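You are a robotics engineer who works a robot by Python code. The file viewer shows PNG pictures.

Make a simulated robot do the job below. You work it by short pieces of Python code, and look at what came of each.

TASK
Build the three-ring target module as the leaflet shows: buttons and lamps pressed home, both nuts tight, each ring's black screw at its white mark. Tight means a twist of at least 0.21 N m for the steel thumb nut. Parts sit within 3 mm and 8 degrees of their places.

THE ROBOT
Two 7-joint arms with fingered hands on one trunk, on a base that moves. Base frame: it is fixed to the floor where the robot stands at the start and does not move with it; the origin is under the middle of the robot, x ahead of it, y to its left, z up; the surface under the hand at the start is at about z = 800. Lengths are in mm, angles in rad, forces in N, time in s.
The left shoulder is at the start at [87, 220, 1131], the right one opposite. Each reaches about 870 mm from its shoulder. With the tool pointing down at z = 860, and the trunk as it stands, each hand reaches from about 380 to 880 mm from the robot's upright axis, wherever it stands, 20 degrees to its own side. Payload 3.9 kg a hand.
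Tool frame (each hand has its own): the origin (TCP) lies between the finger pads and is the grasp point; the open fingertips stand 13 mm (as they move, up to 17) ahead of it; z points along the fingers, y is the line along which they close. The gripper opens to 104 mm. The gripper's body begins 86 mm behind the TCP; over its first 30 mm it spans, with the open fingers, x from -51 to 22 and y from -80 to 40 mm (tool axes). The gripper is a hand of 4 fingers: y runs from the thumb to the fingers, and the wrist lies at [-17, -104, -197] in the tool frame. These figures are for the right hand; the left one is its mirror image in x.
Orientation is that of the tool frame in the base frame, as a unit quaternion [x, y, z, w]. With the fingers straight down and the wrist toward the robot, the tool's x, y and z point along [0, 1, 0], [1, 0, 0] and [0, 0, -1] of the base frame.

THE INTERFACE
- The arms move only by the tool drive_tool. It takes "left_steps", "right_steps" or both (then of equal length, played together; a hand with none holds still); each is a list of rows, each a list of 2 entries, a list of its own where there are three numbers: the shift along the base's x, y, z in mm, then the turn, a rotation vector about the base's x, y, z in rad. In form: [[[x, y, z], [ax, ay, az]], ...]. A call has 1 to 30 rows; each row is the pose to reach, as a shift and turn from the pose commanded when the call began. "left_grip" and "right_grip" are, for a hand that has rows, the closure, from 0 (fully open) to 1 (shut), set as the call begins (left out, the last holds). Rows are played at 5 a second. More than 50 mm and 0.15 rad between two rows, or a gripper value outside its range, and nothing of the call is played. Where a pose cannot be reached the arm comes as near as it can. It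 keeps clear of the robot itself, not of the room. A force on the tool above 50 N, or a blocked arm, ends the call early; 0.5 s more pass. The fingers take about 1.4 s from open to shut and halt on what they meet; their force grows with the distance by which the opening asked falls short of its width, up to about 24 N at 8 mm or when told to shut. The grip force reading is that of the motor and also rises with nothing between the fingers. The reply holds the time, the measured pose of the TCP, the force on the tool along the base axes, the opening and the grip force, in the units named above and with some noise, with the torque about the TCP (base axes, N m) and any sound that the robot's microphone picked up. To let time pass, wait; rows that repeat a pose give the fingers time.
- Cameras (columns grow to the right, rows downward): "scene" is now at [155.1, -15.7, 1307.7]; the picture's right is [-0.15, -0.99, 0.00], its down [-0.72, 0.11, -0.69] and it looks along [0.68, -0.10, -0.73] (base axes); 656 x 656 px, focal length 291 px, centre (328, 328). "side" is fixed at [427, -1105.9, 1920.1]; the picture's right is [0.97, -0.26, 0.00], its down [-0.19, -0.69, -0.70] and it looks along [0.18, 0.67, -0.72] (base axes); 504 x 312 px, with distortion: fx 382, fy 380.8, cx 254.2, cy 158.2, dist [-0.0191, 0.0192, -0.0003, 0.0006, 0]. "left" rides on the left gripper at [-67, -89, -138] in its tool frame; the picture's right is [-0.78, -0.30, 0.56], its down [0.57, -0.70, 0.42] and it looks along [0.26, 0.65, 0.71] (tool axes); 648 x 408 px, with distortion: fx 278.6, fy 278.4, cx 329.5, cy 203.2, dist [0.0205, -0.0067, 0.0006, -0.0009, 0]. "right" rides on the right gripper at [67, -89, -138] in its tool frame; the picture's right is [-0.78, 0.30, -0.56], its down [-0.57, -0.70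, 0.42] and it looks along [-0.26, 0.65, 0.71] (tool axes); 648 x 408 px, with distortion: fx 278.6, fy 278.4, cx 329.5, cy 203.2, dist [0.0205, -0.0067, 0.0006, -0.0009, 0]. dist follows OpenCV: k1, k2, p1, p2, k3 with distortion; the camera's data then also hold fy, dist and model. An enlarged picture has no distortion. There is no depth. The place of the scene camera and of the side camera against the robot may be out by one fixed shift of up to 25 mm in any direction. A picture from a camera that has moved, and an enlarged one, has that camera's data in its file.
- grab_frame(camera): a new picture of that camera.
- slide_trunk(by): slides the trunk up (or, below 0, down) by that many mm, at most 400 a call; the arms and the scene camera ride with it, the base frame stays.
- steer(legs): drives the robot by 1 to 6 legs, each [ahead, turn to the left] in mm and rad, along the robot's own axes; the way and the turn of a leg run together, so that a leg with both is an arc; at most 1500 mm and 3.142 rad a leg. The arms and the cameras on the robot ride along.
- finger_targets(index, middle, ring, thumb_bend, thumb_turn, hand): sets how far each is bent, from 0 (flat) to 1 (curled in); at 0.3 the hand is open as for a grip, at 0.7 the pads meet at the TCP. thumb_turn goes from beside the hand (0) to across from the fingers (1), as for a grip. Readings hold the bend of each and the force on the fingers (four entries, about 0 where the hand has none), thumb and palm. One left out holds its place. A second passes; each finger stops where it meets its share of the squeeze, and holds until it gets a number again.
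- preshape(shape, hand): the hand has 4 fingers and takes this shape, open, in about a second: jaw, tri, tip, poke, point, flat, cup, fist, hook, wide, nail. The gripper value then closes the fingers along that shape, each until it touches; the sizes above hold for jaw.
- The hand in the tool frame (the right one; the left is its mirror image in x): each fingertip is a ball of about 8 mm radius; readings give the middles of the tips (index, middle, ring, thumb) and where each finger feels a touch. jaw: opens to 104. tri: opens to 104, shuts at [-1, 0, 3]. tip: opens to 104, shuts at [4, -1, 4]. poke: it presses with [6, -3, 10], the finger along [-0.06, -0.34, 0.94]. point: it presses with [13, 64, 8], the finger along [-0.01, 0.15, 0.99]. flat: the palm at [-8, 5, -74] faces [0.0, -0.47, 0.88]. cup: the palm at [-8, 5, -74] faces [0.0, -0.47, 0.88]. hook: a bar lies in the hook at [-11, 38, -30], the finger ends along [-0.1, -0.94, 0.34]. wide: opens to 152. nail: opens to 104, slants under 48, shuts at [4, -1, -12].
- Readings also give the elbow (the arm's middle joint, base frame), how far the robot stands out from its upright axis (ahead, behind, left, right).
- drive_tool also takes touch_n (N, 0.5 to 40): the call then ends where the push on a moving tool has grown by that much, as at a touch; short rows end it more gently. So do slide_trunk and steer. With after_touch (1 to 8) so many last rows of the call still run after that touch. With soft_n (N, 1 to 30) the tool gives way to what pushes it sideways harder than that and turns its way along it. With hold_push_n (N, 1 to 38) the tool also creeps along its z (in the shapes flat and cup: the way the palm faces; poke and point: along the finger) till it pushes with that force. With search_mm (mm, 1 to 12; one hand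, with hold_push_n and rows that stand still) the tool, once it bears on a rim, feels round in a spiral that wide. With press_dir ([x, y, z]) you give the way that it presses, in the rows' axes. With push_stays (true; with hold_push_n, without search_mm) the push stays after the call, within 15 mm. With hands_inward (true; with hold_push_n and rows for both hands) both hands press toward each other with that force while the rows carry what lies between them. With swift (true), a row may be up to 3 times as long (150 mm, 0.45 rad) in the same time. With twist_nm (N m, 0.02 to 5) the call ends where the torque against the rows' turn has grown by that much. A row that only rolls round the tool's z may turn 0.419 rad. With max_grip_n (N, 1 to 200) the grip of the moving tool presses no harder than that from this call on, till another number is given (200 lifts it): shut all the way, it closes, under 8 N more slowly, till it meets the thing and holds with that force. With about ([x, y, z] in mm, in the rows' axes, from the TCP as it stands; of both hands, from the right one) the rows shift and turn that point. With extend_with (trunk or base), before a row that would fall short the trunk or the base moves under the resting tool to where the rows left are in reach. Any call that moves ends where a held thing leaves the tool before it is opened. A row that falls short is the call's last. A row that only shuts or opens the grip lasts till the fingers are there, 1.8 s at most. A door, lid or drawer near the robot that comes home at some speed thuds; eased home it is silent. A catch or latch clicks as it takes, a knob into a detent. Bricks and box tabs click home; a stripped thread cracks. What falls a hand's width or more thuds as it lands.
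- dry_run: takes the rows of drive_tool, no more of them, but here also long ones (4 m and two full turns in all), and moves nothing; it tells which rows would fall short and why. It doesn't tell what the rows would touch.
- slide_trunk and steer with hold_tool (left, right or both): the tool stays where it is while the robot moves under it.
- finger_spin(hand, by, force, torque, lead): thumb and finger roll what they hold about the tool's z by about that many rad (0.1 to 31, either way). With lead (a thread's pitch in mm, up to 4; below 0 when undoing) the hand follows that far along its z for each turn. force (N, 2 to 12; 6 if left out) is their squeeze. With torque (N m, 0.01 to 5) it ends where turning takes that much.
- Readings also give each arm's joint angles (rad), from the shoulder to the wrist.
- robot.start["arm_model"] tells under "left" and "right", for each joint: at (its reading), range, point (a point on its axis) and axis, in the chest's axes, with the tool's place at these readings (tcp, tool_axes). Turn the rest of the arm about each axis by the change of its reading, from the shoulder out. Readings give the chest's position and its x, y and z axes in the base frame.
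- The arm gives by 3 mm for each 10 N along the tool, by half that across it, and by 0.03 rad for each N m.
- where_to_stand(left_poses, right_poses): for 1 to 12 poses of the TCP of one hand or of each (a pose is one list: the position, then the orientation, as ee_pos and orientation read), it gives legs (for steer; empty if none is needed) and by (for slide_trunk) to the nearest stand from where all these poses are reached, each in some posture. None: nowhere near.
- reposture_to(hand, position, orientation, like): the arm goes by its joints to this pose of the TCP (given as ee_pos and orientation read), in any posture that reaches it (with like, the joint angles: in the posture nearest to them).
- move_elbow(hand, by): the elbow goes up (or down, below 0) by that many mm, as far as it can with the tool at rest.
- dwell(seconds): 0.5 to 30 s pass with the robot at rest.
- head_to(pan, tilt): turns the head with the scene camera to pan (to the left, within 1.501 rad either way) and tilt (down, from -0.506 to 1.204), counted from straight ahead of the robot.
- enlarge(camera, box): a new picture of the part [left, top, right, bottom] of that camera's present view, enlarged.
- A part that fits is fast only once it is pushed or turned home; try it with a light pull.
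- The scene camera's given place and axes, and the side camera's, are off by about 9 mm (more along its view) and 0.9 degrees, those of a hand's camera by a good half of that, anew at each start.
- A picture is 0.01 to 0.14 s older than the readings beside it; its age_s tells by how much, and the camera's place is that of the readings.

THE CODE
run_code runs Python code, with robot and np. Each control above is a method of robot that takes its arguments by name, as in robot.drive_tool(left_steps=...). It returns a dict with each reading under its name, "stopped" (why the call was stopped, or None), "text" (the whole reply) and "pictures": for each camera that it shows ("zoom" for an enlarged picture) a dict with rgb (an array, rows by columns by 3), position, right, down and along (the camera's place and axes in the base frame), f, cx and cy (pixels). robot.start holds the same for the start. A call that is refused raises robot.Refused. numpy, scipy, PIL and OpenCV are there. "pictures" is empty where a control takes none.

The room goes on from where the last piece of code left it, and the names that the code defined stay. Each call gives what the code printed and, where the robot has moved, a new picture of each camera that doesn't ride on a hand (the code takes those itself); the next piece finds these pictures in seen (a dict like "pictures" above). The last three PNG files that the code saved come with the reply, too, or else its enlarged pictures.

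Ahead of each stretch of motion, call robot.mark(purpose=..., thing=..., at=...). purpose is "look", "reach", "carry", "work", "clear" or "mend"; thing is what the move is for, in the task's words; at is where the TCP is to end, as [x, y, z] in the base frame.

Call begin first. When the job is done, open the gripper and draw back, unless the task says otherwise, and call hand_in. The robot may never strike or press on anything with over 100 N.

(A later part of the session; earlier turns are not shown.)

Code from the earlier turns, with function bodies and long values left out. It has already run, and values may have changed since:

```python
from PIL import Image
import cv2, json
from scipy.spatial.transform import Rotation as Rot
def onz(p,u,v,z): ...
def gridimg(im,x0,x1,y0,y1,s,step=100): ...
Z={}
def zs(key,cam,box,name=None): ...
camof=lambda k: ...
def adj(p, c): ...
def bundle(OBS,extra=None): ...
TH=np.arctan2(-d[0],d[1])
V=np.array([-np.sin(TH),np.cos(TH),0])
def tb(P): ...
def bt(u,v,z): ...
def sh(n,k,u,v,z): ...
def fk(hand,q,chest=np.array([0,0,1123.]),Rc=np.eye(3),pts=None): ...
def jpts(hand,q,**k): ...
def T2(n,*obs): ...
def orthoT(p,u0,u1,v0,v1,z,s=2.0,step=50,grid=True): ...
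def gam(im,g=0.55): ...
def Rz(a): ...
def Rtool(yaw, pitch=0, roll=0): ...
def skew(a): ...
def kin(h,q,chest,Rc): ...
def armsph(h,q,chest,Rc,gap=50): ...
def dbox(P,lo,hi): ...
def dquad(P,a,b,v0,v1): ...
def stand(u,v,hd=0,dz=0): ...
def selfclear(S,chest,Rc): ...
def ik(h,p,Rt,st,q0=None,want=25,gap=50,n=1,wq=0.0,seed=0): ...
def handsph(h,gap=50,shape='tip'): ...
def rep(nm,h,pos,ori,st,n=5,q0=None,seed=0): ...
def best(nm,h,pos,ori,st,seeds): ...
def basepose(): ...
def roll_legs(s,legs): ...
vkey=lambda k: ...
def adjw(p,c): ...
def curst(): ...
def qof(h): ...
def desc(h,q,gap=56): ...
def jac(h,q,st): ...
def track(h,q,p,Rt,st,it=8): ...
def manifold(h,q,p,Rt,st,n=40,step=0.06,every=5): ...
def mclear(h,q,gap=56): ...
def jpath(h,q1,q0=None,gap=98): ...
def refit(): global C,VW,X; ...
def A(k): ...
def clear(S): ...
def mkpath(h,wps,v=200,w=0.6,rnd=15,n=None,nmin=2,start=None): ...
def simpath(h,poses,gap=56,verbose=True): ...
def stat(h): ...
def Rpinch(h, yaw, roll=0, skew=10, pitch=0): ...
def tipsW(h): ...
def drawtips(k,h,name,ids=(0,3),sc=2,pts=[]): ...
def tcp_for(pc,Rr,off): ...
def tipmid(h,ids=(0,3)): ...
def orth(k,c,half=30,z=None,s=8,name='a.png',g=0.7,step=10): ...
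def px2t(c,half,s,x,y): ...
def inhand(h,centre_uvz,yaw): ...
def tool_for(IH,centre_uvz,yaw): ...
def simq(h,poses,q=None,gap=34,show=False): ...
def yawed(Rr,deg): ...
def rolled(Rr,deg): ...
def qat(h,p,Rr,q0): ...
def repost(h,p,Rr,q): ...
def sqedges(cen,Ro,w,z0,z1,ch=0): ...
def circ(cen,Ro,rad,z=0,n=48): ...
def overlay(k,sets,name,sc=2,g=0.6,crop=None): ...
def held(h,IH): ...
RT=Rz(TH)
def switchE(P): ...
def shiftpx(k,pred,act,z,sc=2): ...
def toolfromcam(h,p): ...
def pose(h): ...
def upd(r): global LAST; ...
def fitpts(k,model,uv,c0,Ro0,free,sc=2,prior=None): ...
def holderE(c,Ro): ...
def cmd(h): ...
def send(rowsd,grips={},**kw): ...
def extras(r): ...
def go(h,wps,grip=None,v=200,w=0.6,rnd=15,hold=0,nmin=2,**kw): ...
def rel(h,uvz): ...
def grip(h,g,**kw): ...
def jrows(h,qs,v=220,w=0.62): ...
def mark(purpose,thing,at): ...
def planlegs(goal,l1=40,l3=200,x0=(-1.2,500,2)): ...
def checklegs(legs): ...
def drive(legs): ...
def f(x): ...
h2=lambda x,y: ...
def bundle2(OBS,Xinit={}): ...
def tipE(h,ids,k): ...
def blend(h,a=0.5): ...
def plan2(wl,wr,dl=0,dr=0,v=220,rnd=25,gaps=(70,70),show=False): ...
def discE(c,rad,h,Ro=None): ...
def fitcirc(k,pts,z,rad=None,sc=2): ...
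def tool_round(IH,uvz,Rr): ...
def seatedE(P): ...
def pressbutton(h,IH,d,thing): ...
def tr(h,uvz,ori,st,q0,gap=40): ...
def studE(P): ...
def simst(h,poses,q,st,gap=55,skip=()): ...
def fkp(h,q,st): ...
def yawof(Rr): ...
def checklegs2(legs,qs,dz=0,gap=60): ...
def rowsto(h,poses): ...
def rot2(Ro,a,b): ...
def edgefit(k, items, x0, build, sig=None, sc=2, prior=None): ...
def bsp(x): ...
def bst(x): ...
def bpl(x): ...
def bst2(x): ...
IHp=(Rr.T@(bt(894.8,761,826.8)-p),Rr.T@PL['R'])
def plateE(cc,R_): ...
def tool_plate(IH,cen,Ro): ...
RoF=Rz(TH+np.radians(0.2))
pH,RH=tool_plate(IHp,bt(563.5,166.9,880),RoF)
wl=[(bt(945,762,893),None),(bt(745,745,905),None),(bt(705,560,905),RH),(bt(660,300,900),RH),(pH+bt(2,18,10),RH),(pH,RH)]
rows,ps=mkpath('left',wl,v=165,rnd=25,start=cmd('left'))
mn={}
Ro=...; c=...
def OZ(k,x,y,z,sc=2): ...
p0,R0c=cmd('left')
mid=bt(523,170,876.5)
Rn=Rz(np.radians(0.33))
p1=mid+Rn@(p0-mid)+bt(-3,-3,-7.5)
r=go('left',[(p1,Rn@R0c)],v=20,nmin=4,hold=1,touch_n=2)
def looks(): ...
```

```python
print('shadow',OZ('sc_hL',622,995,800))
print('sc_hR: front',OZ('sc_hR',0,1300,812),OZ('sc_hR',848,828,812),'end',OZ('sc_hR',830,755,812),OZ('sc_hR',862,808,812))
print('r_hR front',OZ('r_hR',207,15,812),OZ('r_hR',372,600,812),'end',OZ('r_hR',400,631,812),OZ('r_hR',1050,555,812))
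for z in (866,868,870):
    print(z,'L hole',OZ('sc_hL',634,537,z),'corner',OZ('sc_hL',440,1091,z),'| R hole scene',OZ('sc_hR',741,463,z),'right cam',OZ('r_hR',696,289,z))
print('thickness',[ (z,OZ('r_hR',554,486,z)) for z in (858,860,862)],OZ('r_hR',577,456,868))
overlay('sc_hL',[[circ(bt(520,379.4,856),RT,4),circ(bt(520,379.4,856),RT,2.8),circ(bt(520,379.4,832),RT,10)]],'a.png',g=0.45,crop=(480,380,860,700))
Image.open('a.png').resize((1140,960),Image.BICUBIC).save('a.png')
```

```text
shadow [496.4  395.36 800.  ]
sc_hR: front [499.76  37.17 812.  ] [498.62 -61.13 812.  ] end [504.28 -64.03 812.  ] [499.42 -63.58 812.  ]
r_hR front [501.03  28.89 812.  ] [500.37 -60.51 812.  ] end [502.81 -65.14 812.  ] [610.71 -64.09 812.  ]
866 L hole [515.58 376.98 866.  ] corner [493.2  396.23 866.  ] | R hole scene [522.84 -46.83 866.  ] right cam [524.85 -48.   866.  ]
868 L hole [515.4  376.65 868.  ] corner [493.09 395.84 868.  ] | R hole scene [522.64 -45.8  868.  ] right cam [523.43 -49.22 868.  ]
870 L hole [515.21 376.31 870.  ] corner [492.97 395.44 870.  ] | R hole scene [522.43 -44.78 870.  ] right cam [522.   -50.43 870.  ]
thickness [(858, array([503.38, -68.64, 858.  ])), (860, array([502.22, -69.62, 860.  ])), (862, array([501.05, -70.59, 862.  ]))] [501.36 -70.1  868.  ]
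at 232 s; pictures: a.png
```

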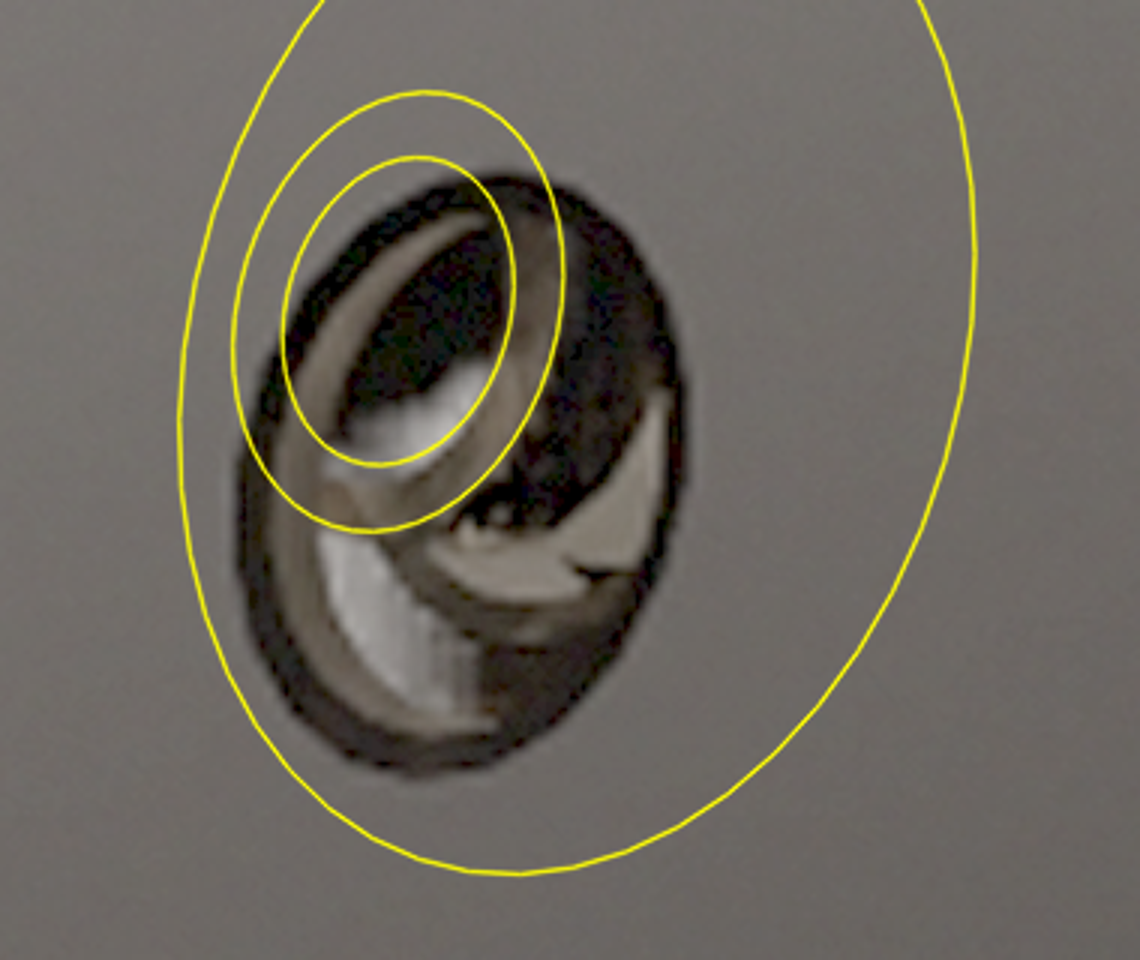

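```python
old=Z['l_plw']['rgb'].copy();oldL=Z['sc_hL']['rgb'].copy()
zs('l_plw','left',[330,120,648,408]);c,Ro=held('left',IHp);overlay('l_plw',[plateE(c,Ro)],'a.png',g=0.45)
zs('sc_hL','scene',[225,570,285,630])
Image.fromarray(np.hstack([gam(oldL,0.5),gam(Z['sc_hL']['rgb'],0.5)])).save('b.png')
g0=gam(old,0.45).mean(2);g1=gam(Z['l_plw']['rgb'],0.45).mean(2)
Image.fromarray(cv2.resize(np.dstack([g0,g1,g1]).astype(np.uint8),None,fx=2,fy=2)).save('c.png')
print(Z['sc_hL'].keys(),Z['sc_hL'].get('age_s'))
```

```text
dict_keys(['position', 'right', 'down', 'along', 'f', 'cx', 'cy', 'age_s', 'rgb']) 0.085
at 232 s; pictures: a.png, b.png, c.png
```

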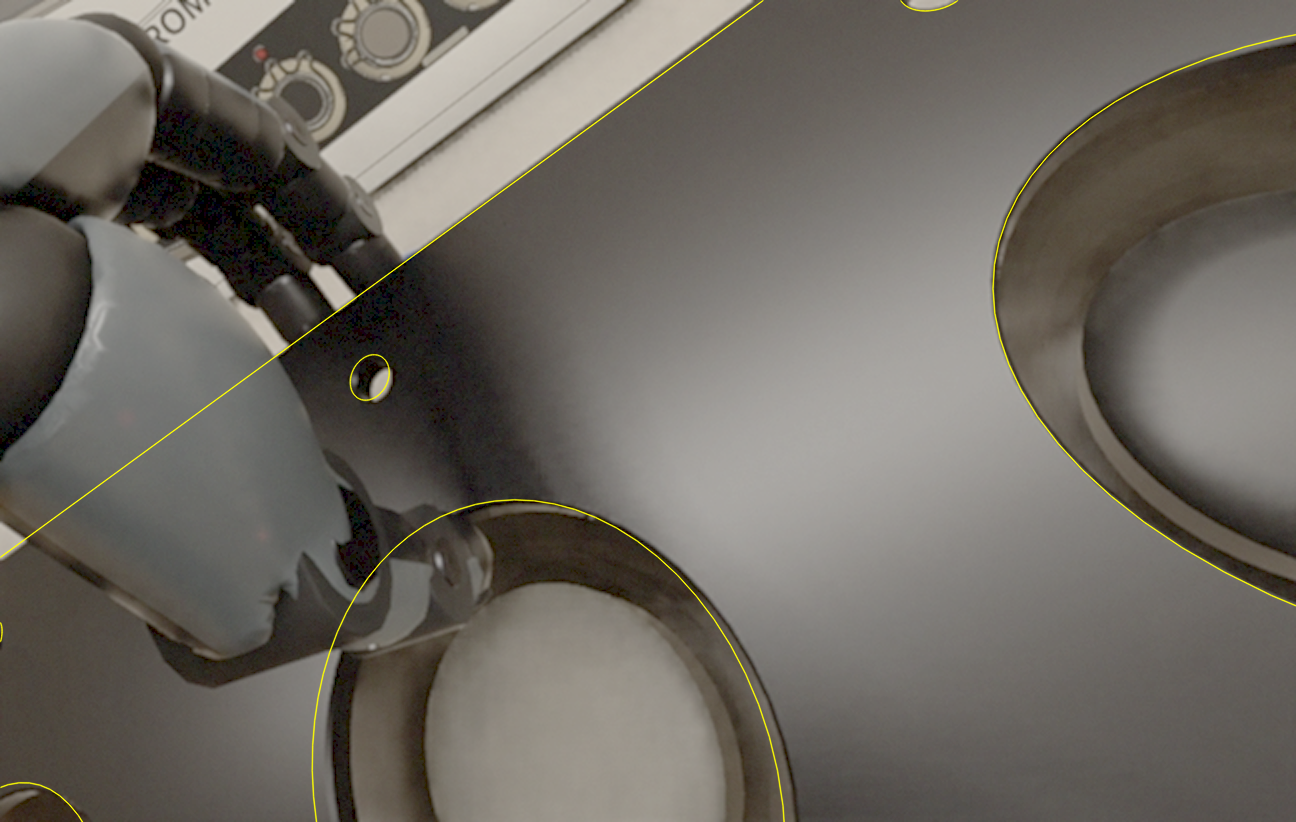

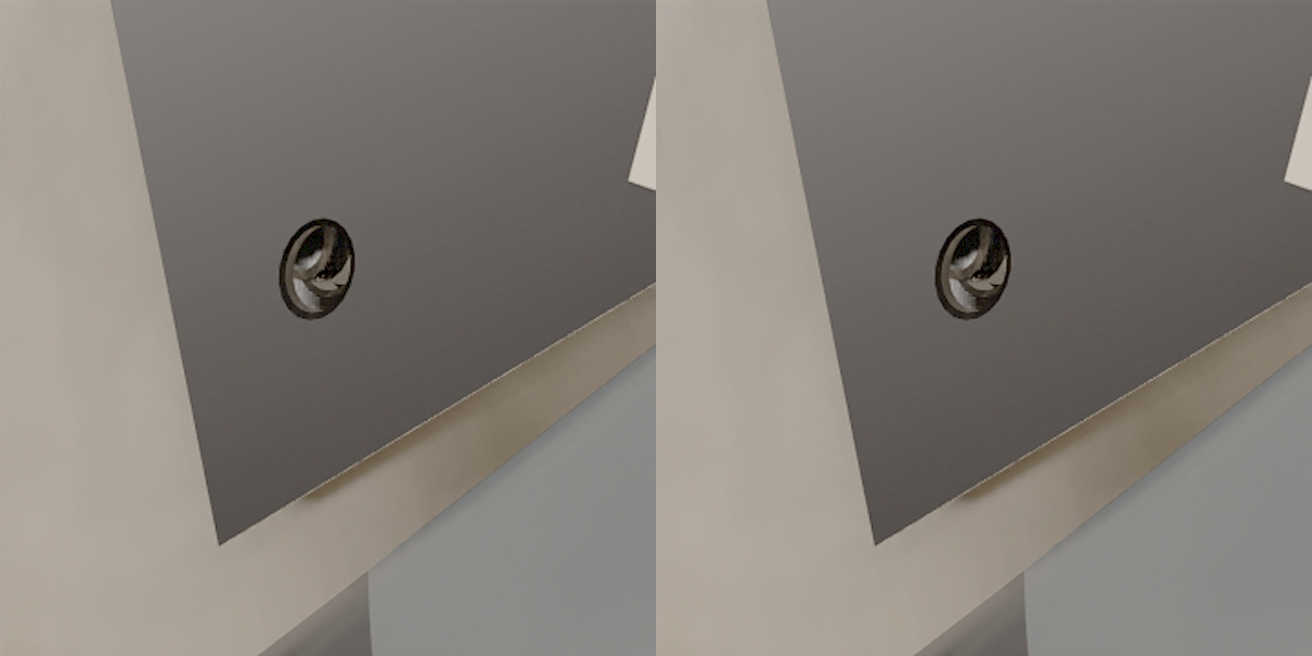

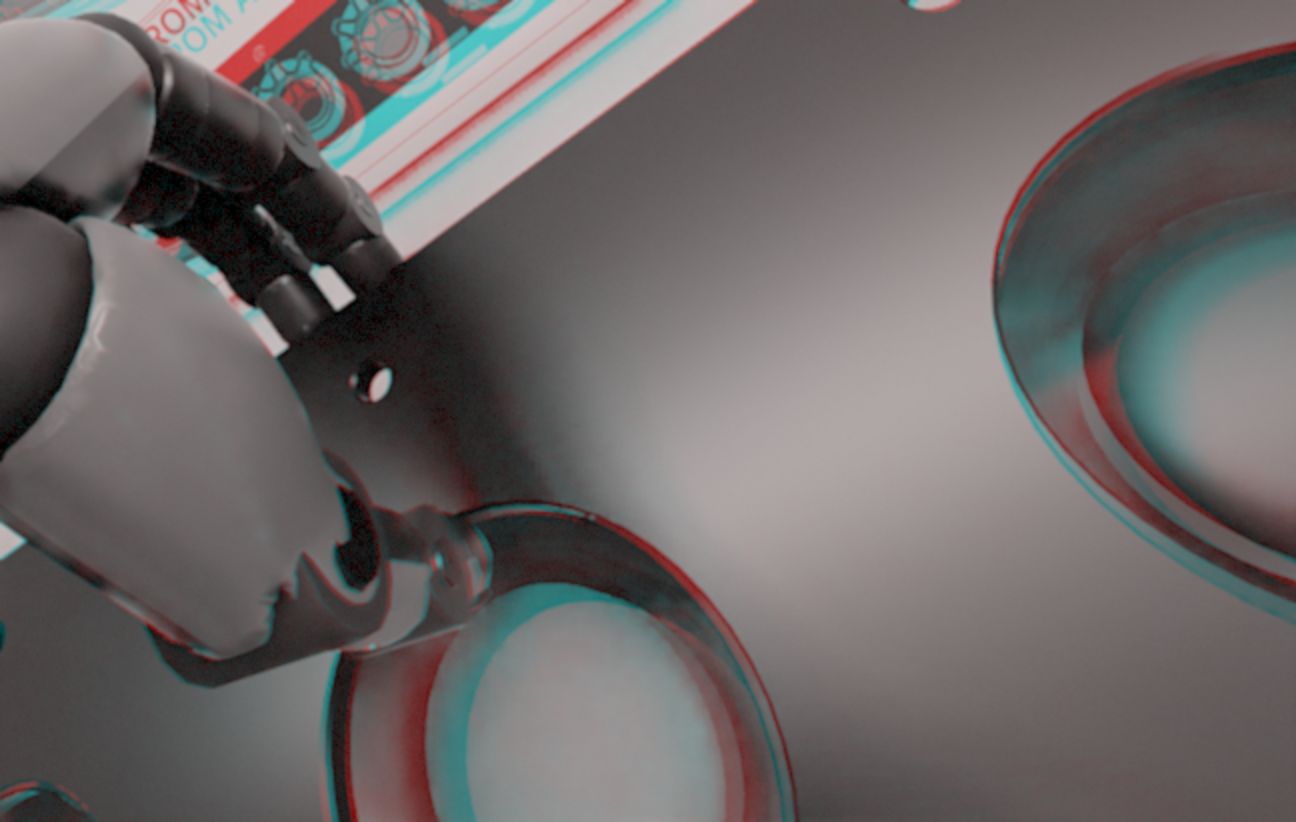

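```python
r=upd(robot.dwell(seconds=1.0));stat('left');looks()
```

```text
left t 233.3 stopped None tcp [629.64 166.71 870.31] yaw 0.1 F [1.2, -1.0, -4.9] T [-0.04, -0.24, -0.02] gap 44.0 gf 24.1 [12.8, 6.9, 3.3, 0.0, 23.1, 0.0]
  q [-0.01  0.04 -1.17  1.67 -0.64 -1.53  1.43] rm box 5 144 hand rail 13 51 own 26 elb [ 425.  513. 1038.]
at 233 s; pictures: scene, side, a.png, b.png, c.png
```

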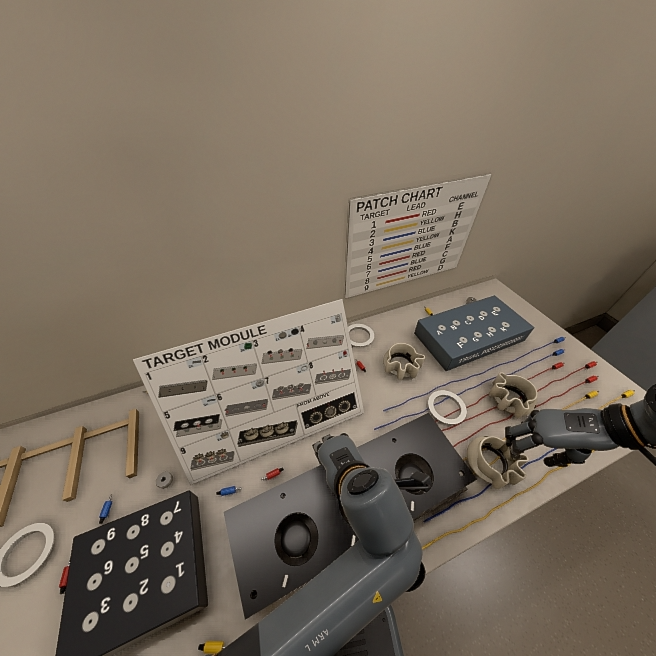

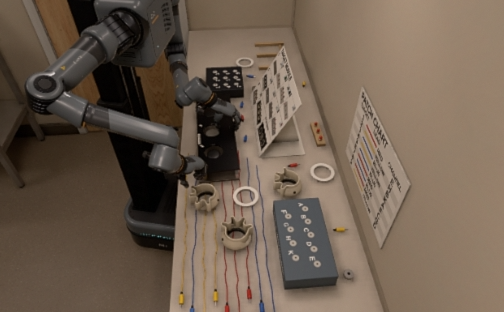

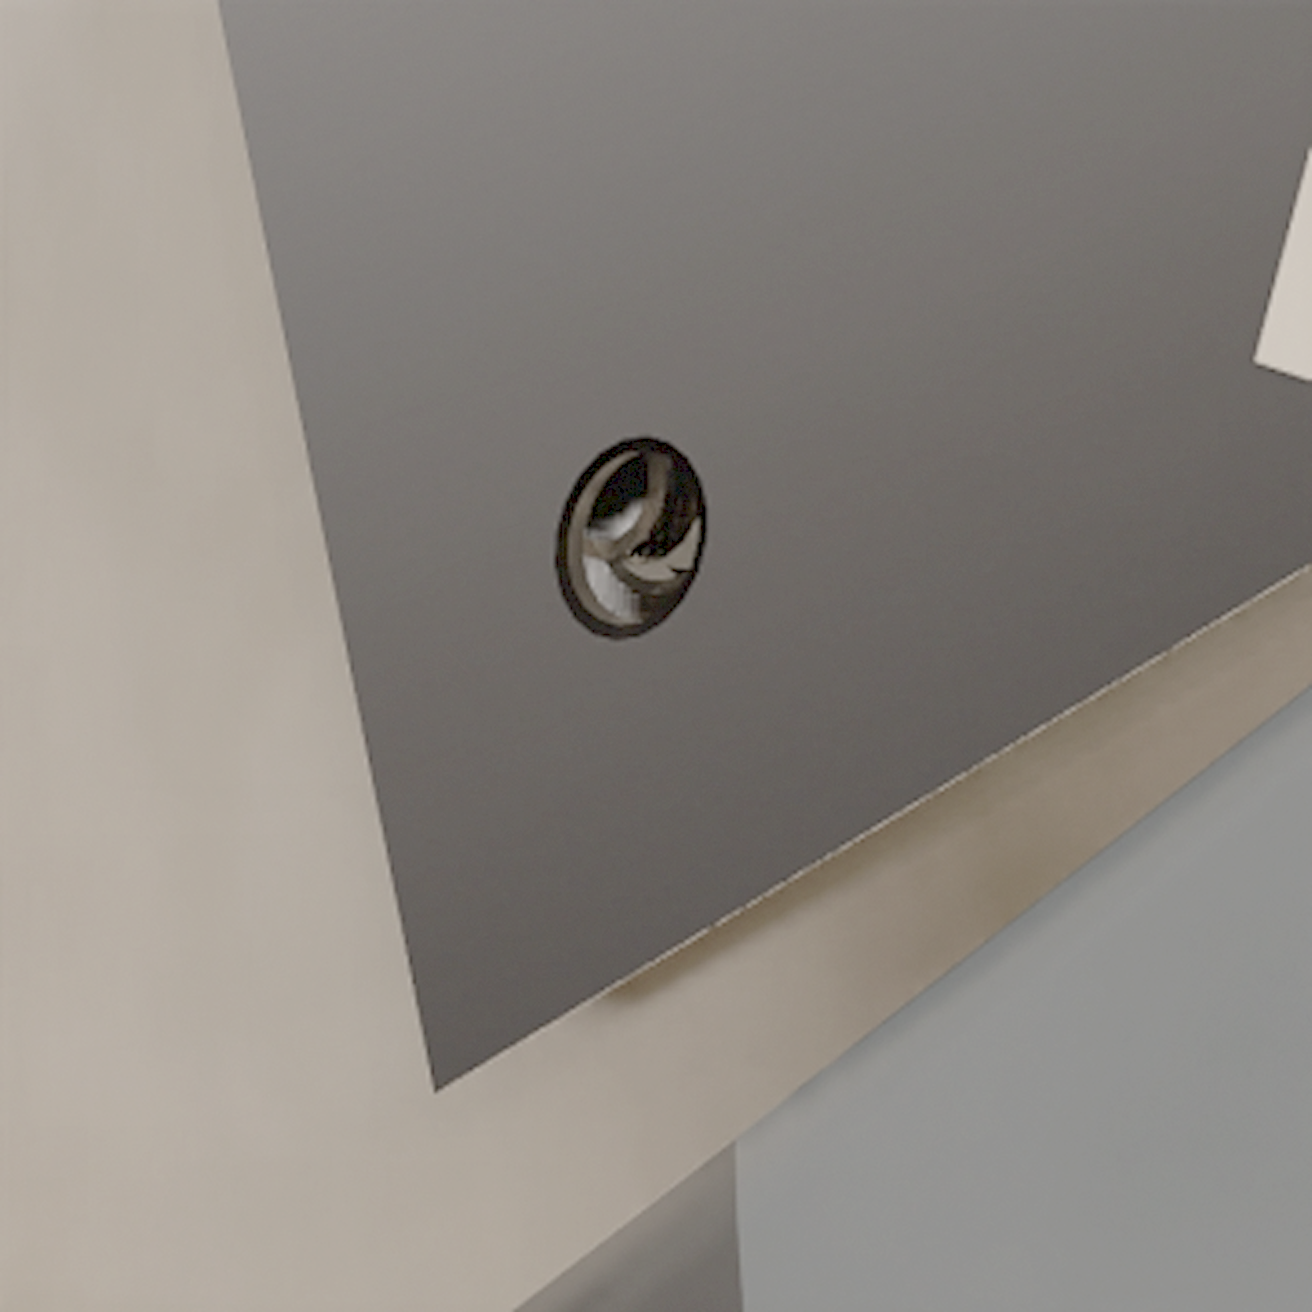

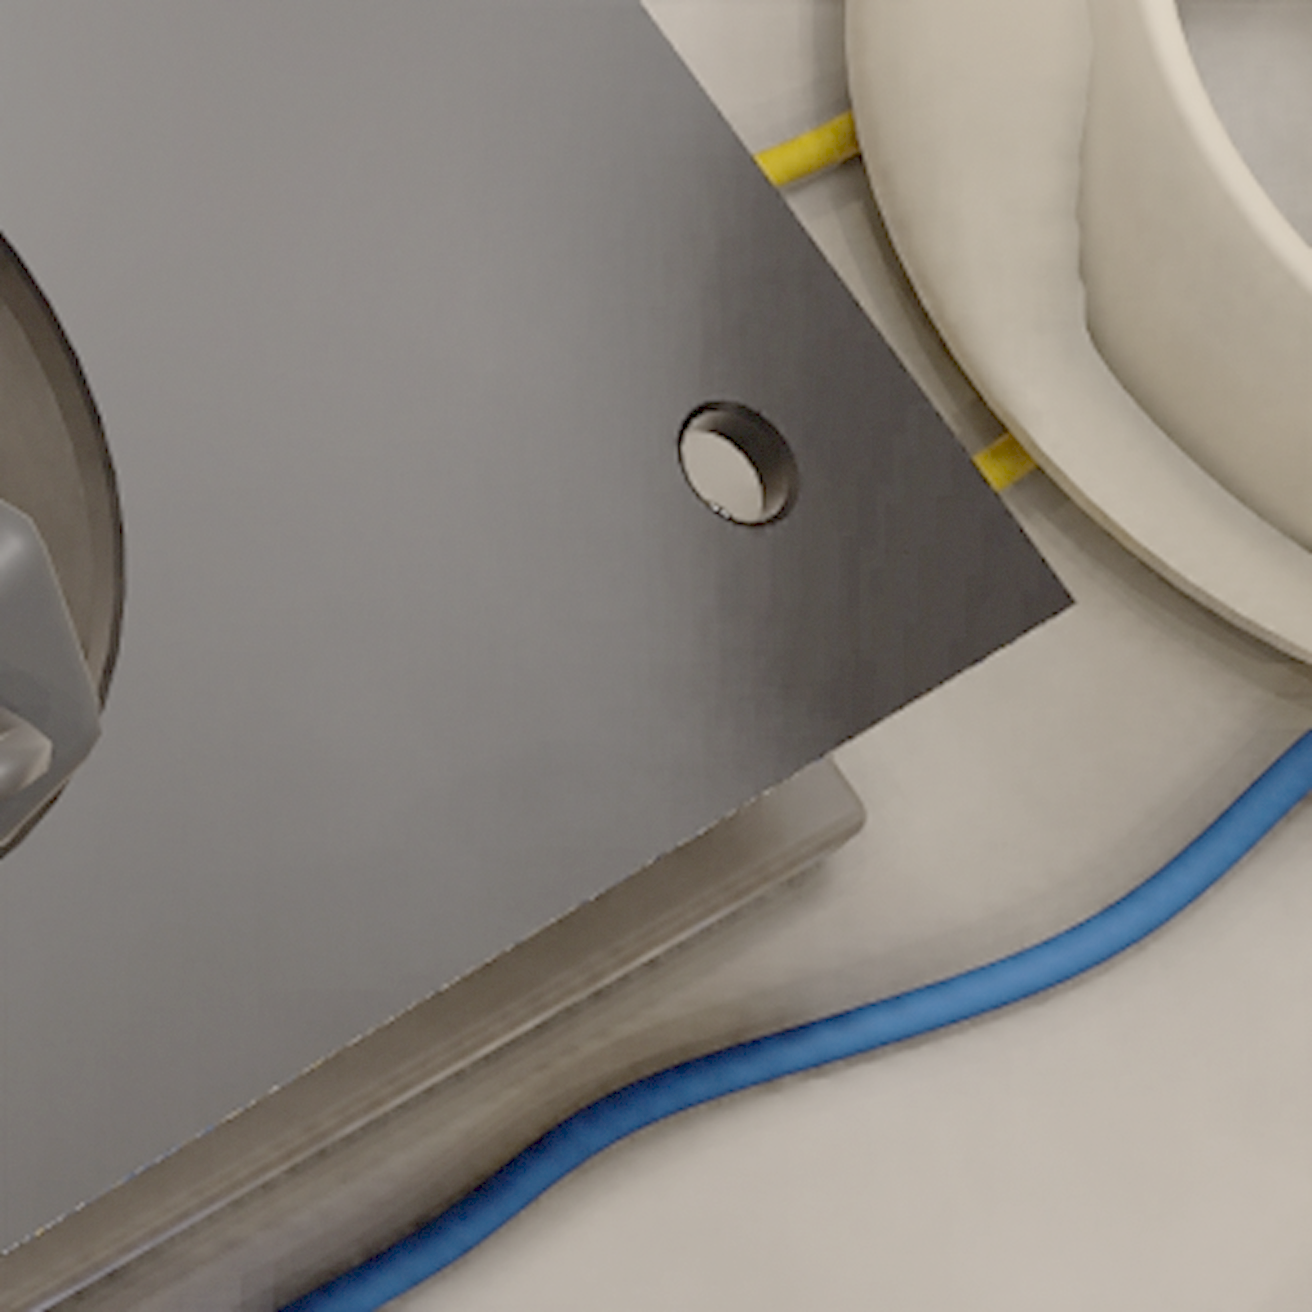

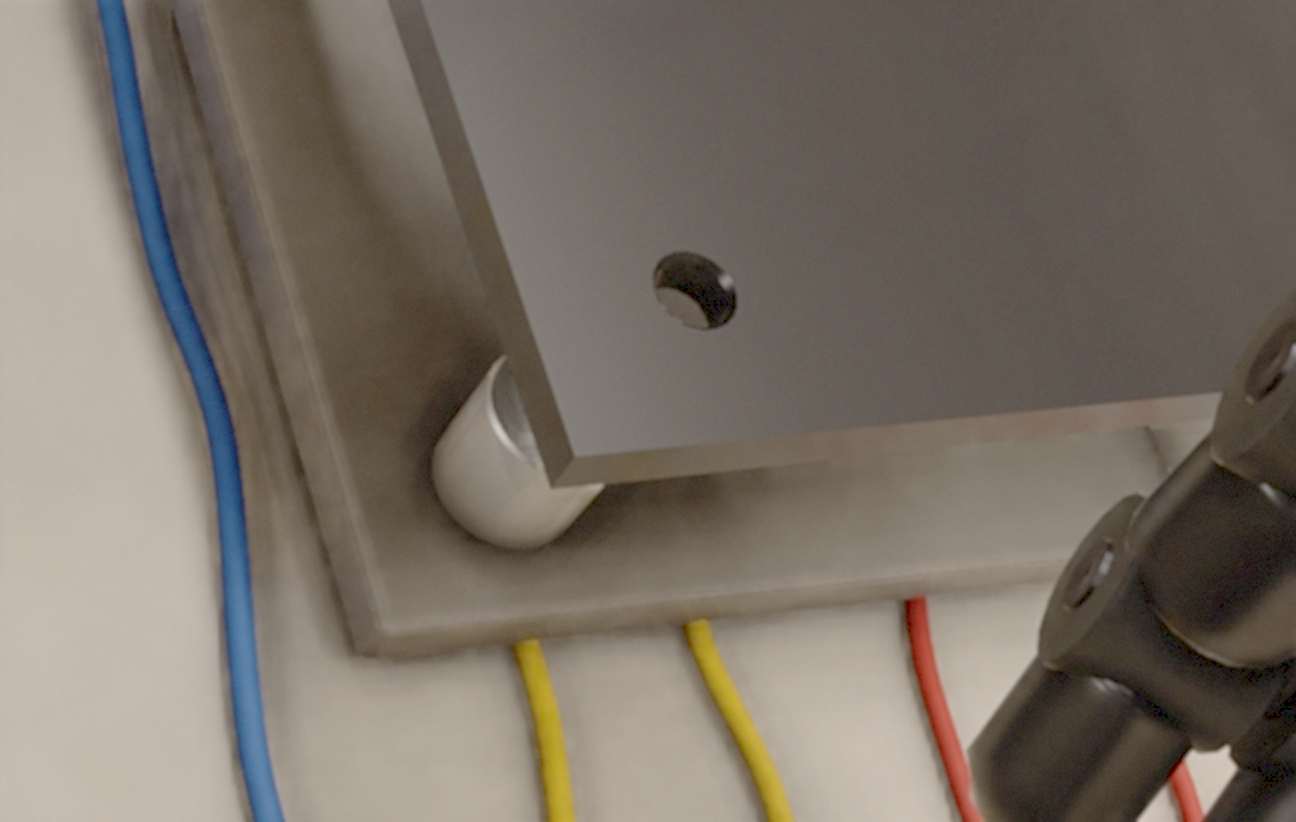

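```python
p0,R0c=cmd('left');mid=bt(519,165,866);Rn=Rz(np.radians(-0.88))
p1=mid+Rn@(p0-mid)+bt(1.1,2.3,-0.5)
r=go('left',[(p1,Rn@R0c)],v=20,nmin=4,hold=2);looks()
```

```text
left t 234.6 stopped None tcp [629.06 166.81 870.48] yaw -0.6 F [0.3, 0.1, -5.4] T [-0.06, -0.25, 0.02] gap 44.0 gf 23.5 [12.7, 6.8, 3.3, 0.0, 23.1, 0.0]
  q [-0.01  0.05 -1.17  1.68 -0.64 -1.52  1.42] rm box 5 143 hand rail 13 51 own 28 elb [ 426.  515. 1038.]
  off cmd [-0.37 -0.22  0.14] [ 0.3   0.11 -0.06]
   left_mean force : [0.4, -0.25, -5.41]
   left_touch : [[-10.6, 27.0, 3.9], [11.7, 27.2, 4.0], [31.1, 26.4, 0.8], [0.7, -28.1, 3.2]]
   stops so far : 1
at 235 s; pictures: scene, side, a.png, b.png, c.png
```

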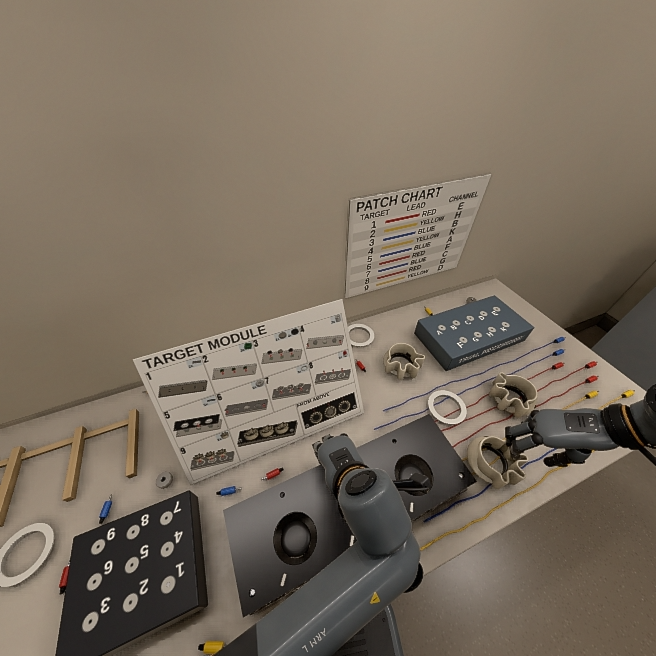

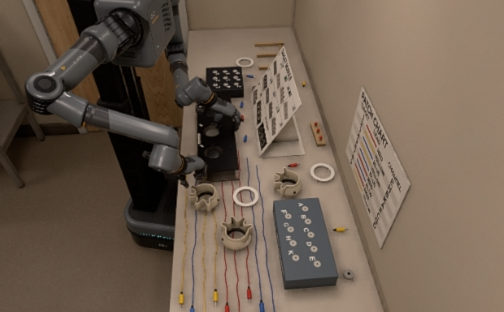

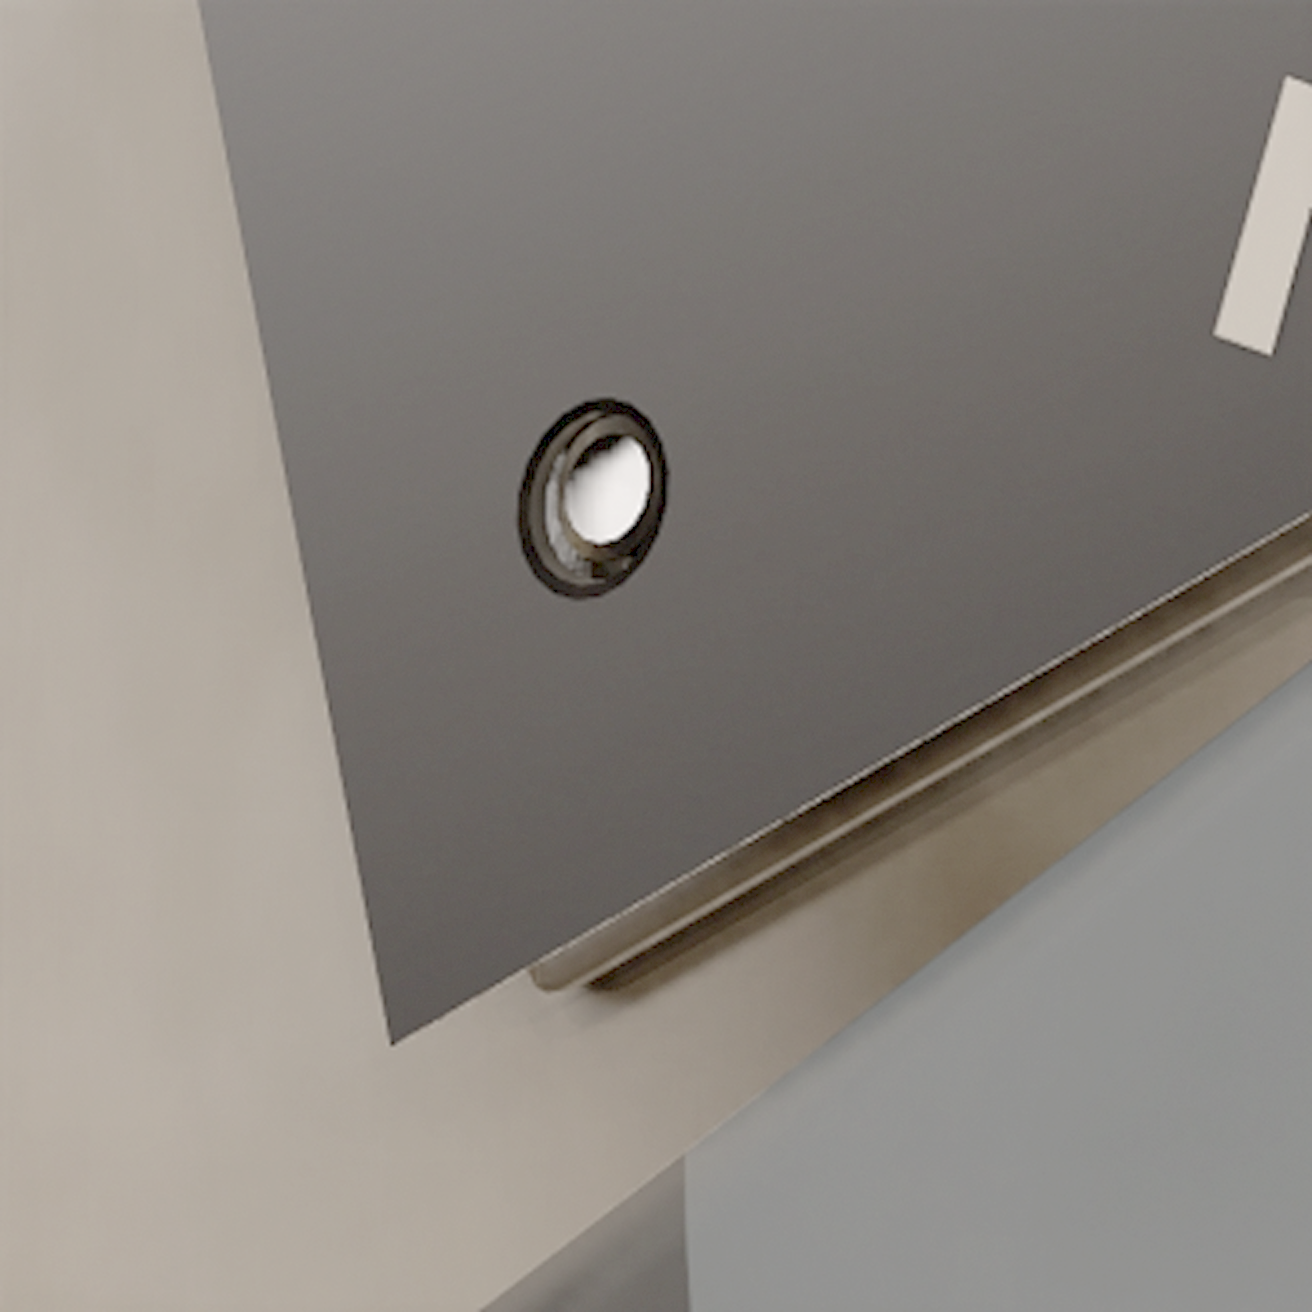

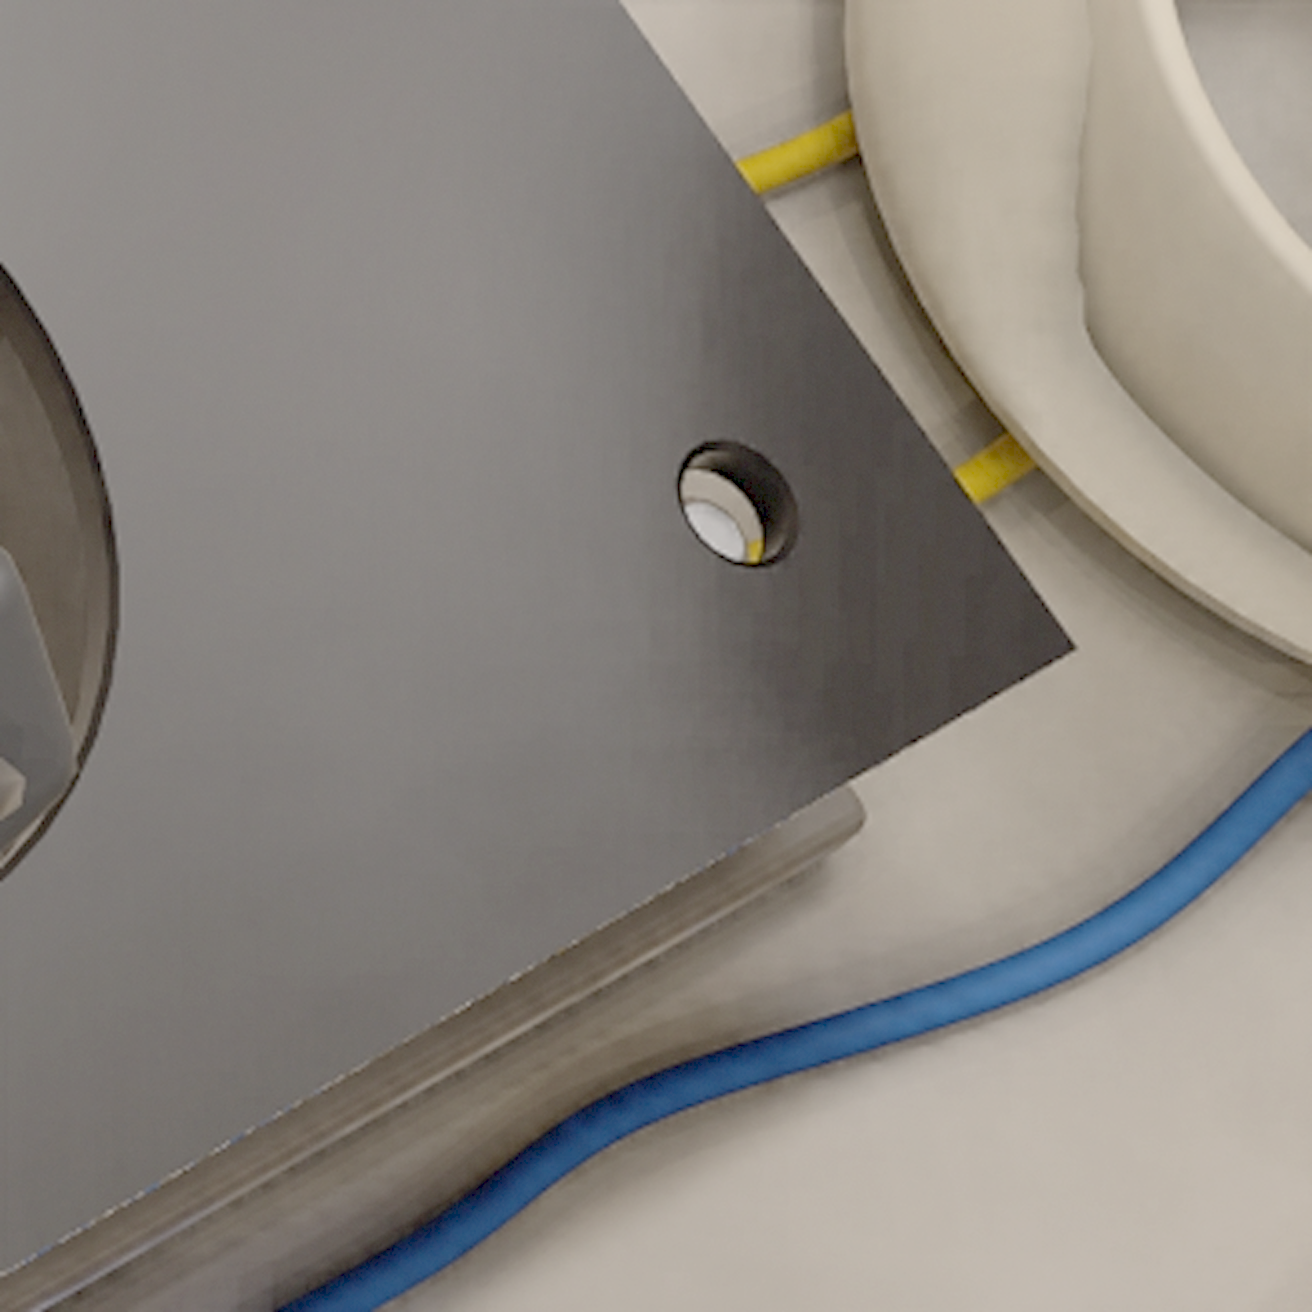

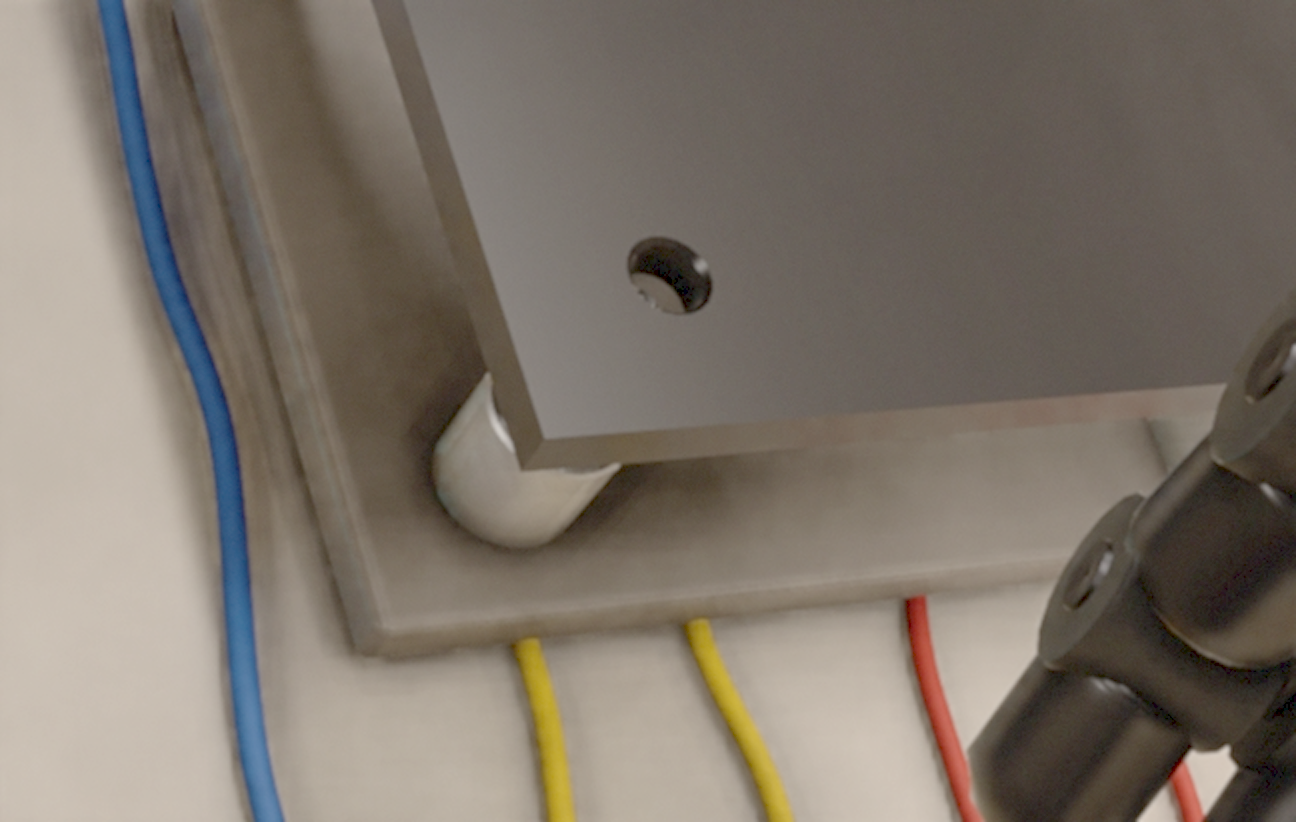

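```python
p0,R0c=cmd('left');th=p0+R0c@[0,-33,3]
def tilt(deg,dz,du=0):
    Rn=Rot.from_rotvec(-np.radians(deg)*V).as_matrix();return th+Rn@(p0-th)+bt(du,0,dz),Rn@R0c
print('front point drops',tb(Rot.from_rotvec(-np.radians(5)*V).as_matrix()@bt(-79,0,0)))
wl=[tilt(0,-9,0.5),tilt(3,-13,0.2),tilt(6,-14.5,-0.4)]
print(simq('left',mkpath('left',wl,v=15,w=0.1,rnd=1,start=cmd('left'))[1],gap=55))
r=go('left',wl,v=15,w=0.1,rnd=1,hold=2,touch_n=2.5);looks();print(tb(tipsW('left')))
```

```text
front point drops [-78.7    0.    -6.89]
{'q': array([ 0.  ,  0.07, -1.22,  1.61, -0.74, -1.49,  1.52]), 'emax': np.float64(0.0), 'clear': 43, 'own': 28, 'dq': np.float64(0.02)}
left t 236.6 stopped stopped in row 7 (left hand): the force on the tool changed by as much as was asked; the commanded pose now lies on the row's line, as far along as the tool got tcp [628.86 165.93 860.75] yaw -0.6 F [0.6, 0.8, -4.6] T [0.02, -0.22, 0.02] gap 44.0 gf 24.1 [12.7, 7.2, 2.9, 0.0, 24.5, 0.1]
  q [-0.01  0.06 -1.18  1.64 -0.67 -1.5   1.46] rm box 5 139 hand rail 13 43 own 30 elb [ 426.  517. 1038.]
   left_touch : [[-9.8, 26.9, 4.1], [11.1, 26.4, 4.0], [32.2, 25.6, 0.5], [0.2, -28.0, 2.7]]
   stops so far : 1
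[[661.11 155.49 858.05]
 [661.52 175.79 858.31]
 [661.72 197.88 861.07]
 [596.73 166.18 856.43]]
at 237 s; pictures: scene, side, a.png, b.png, c.png
```

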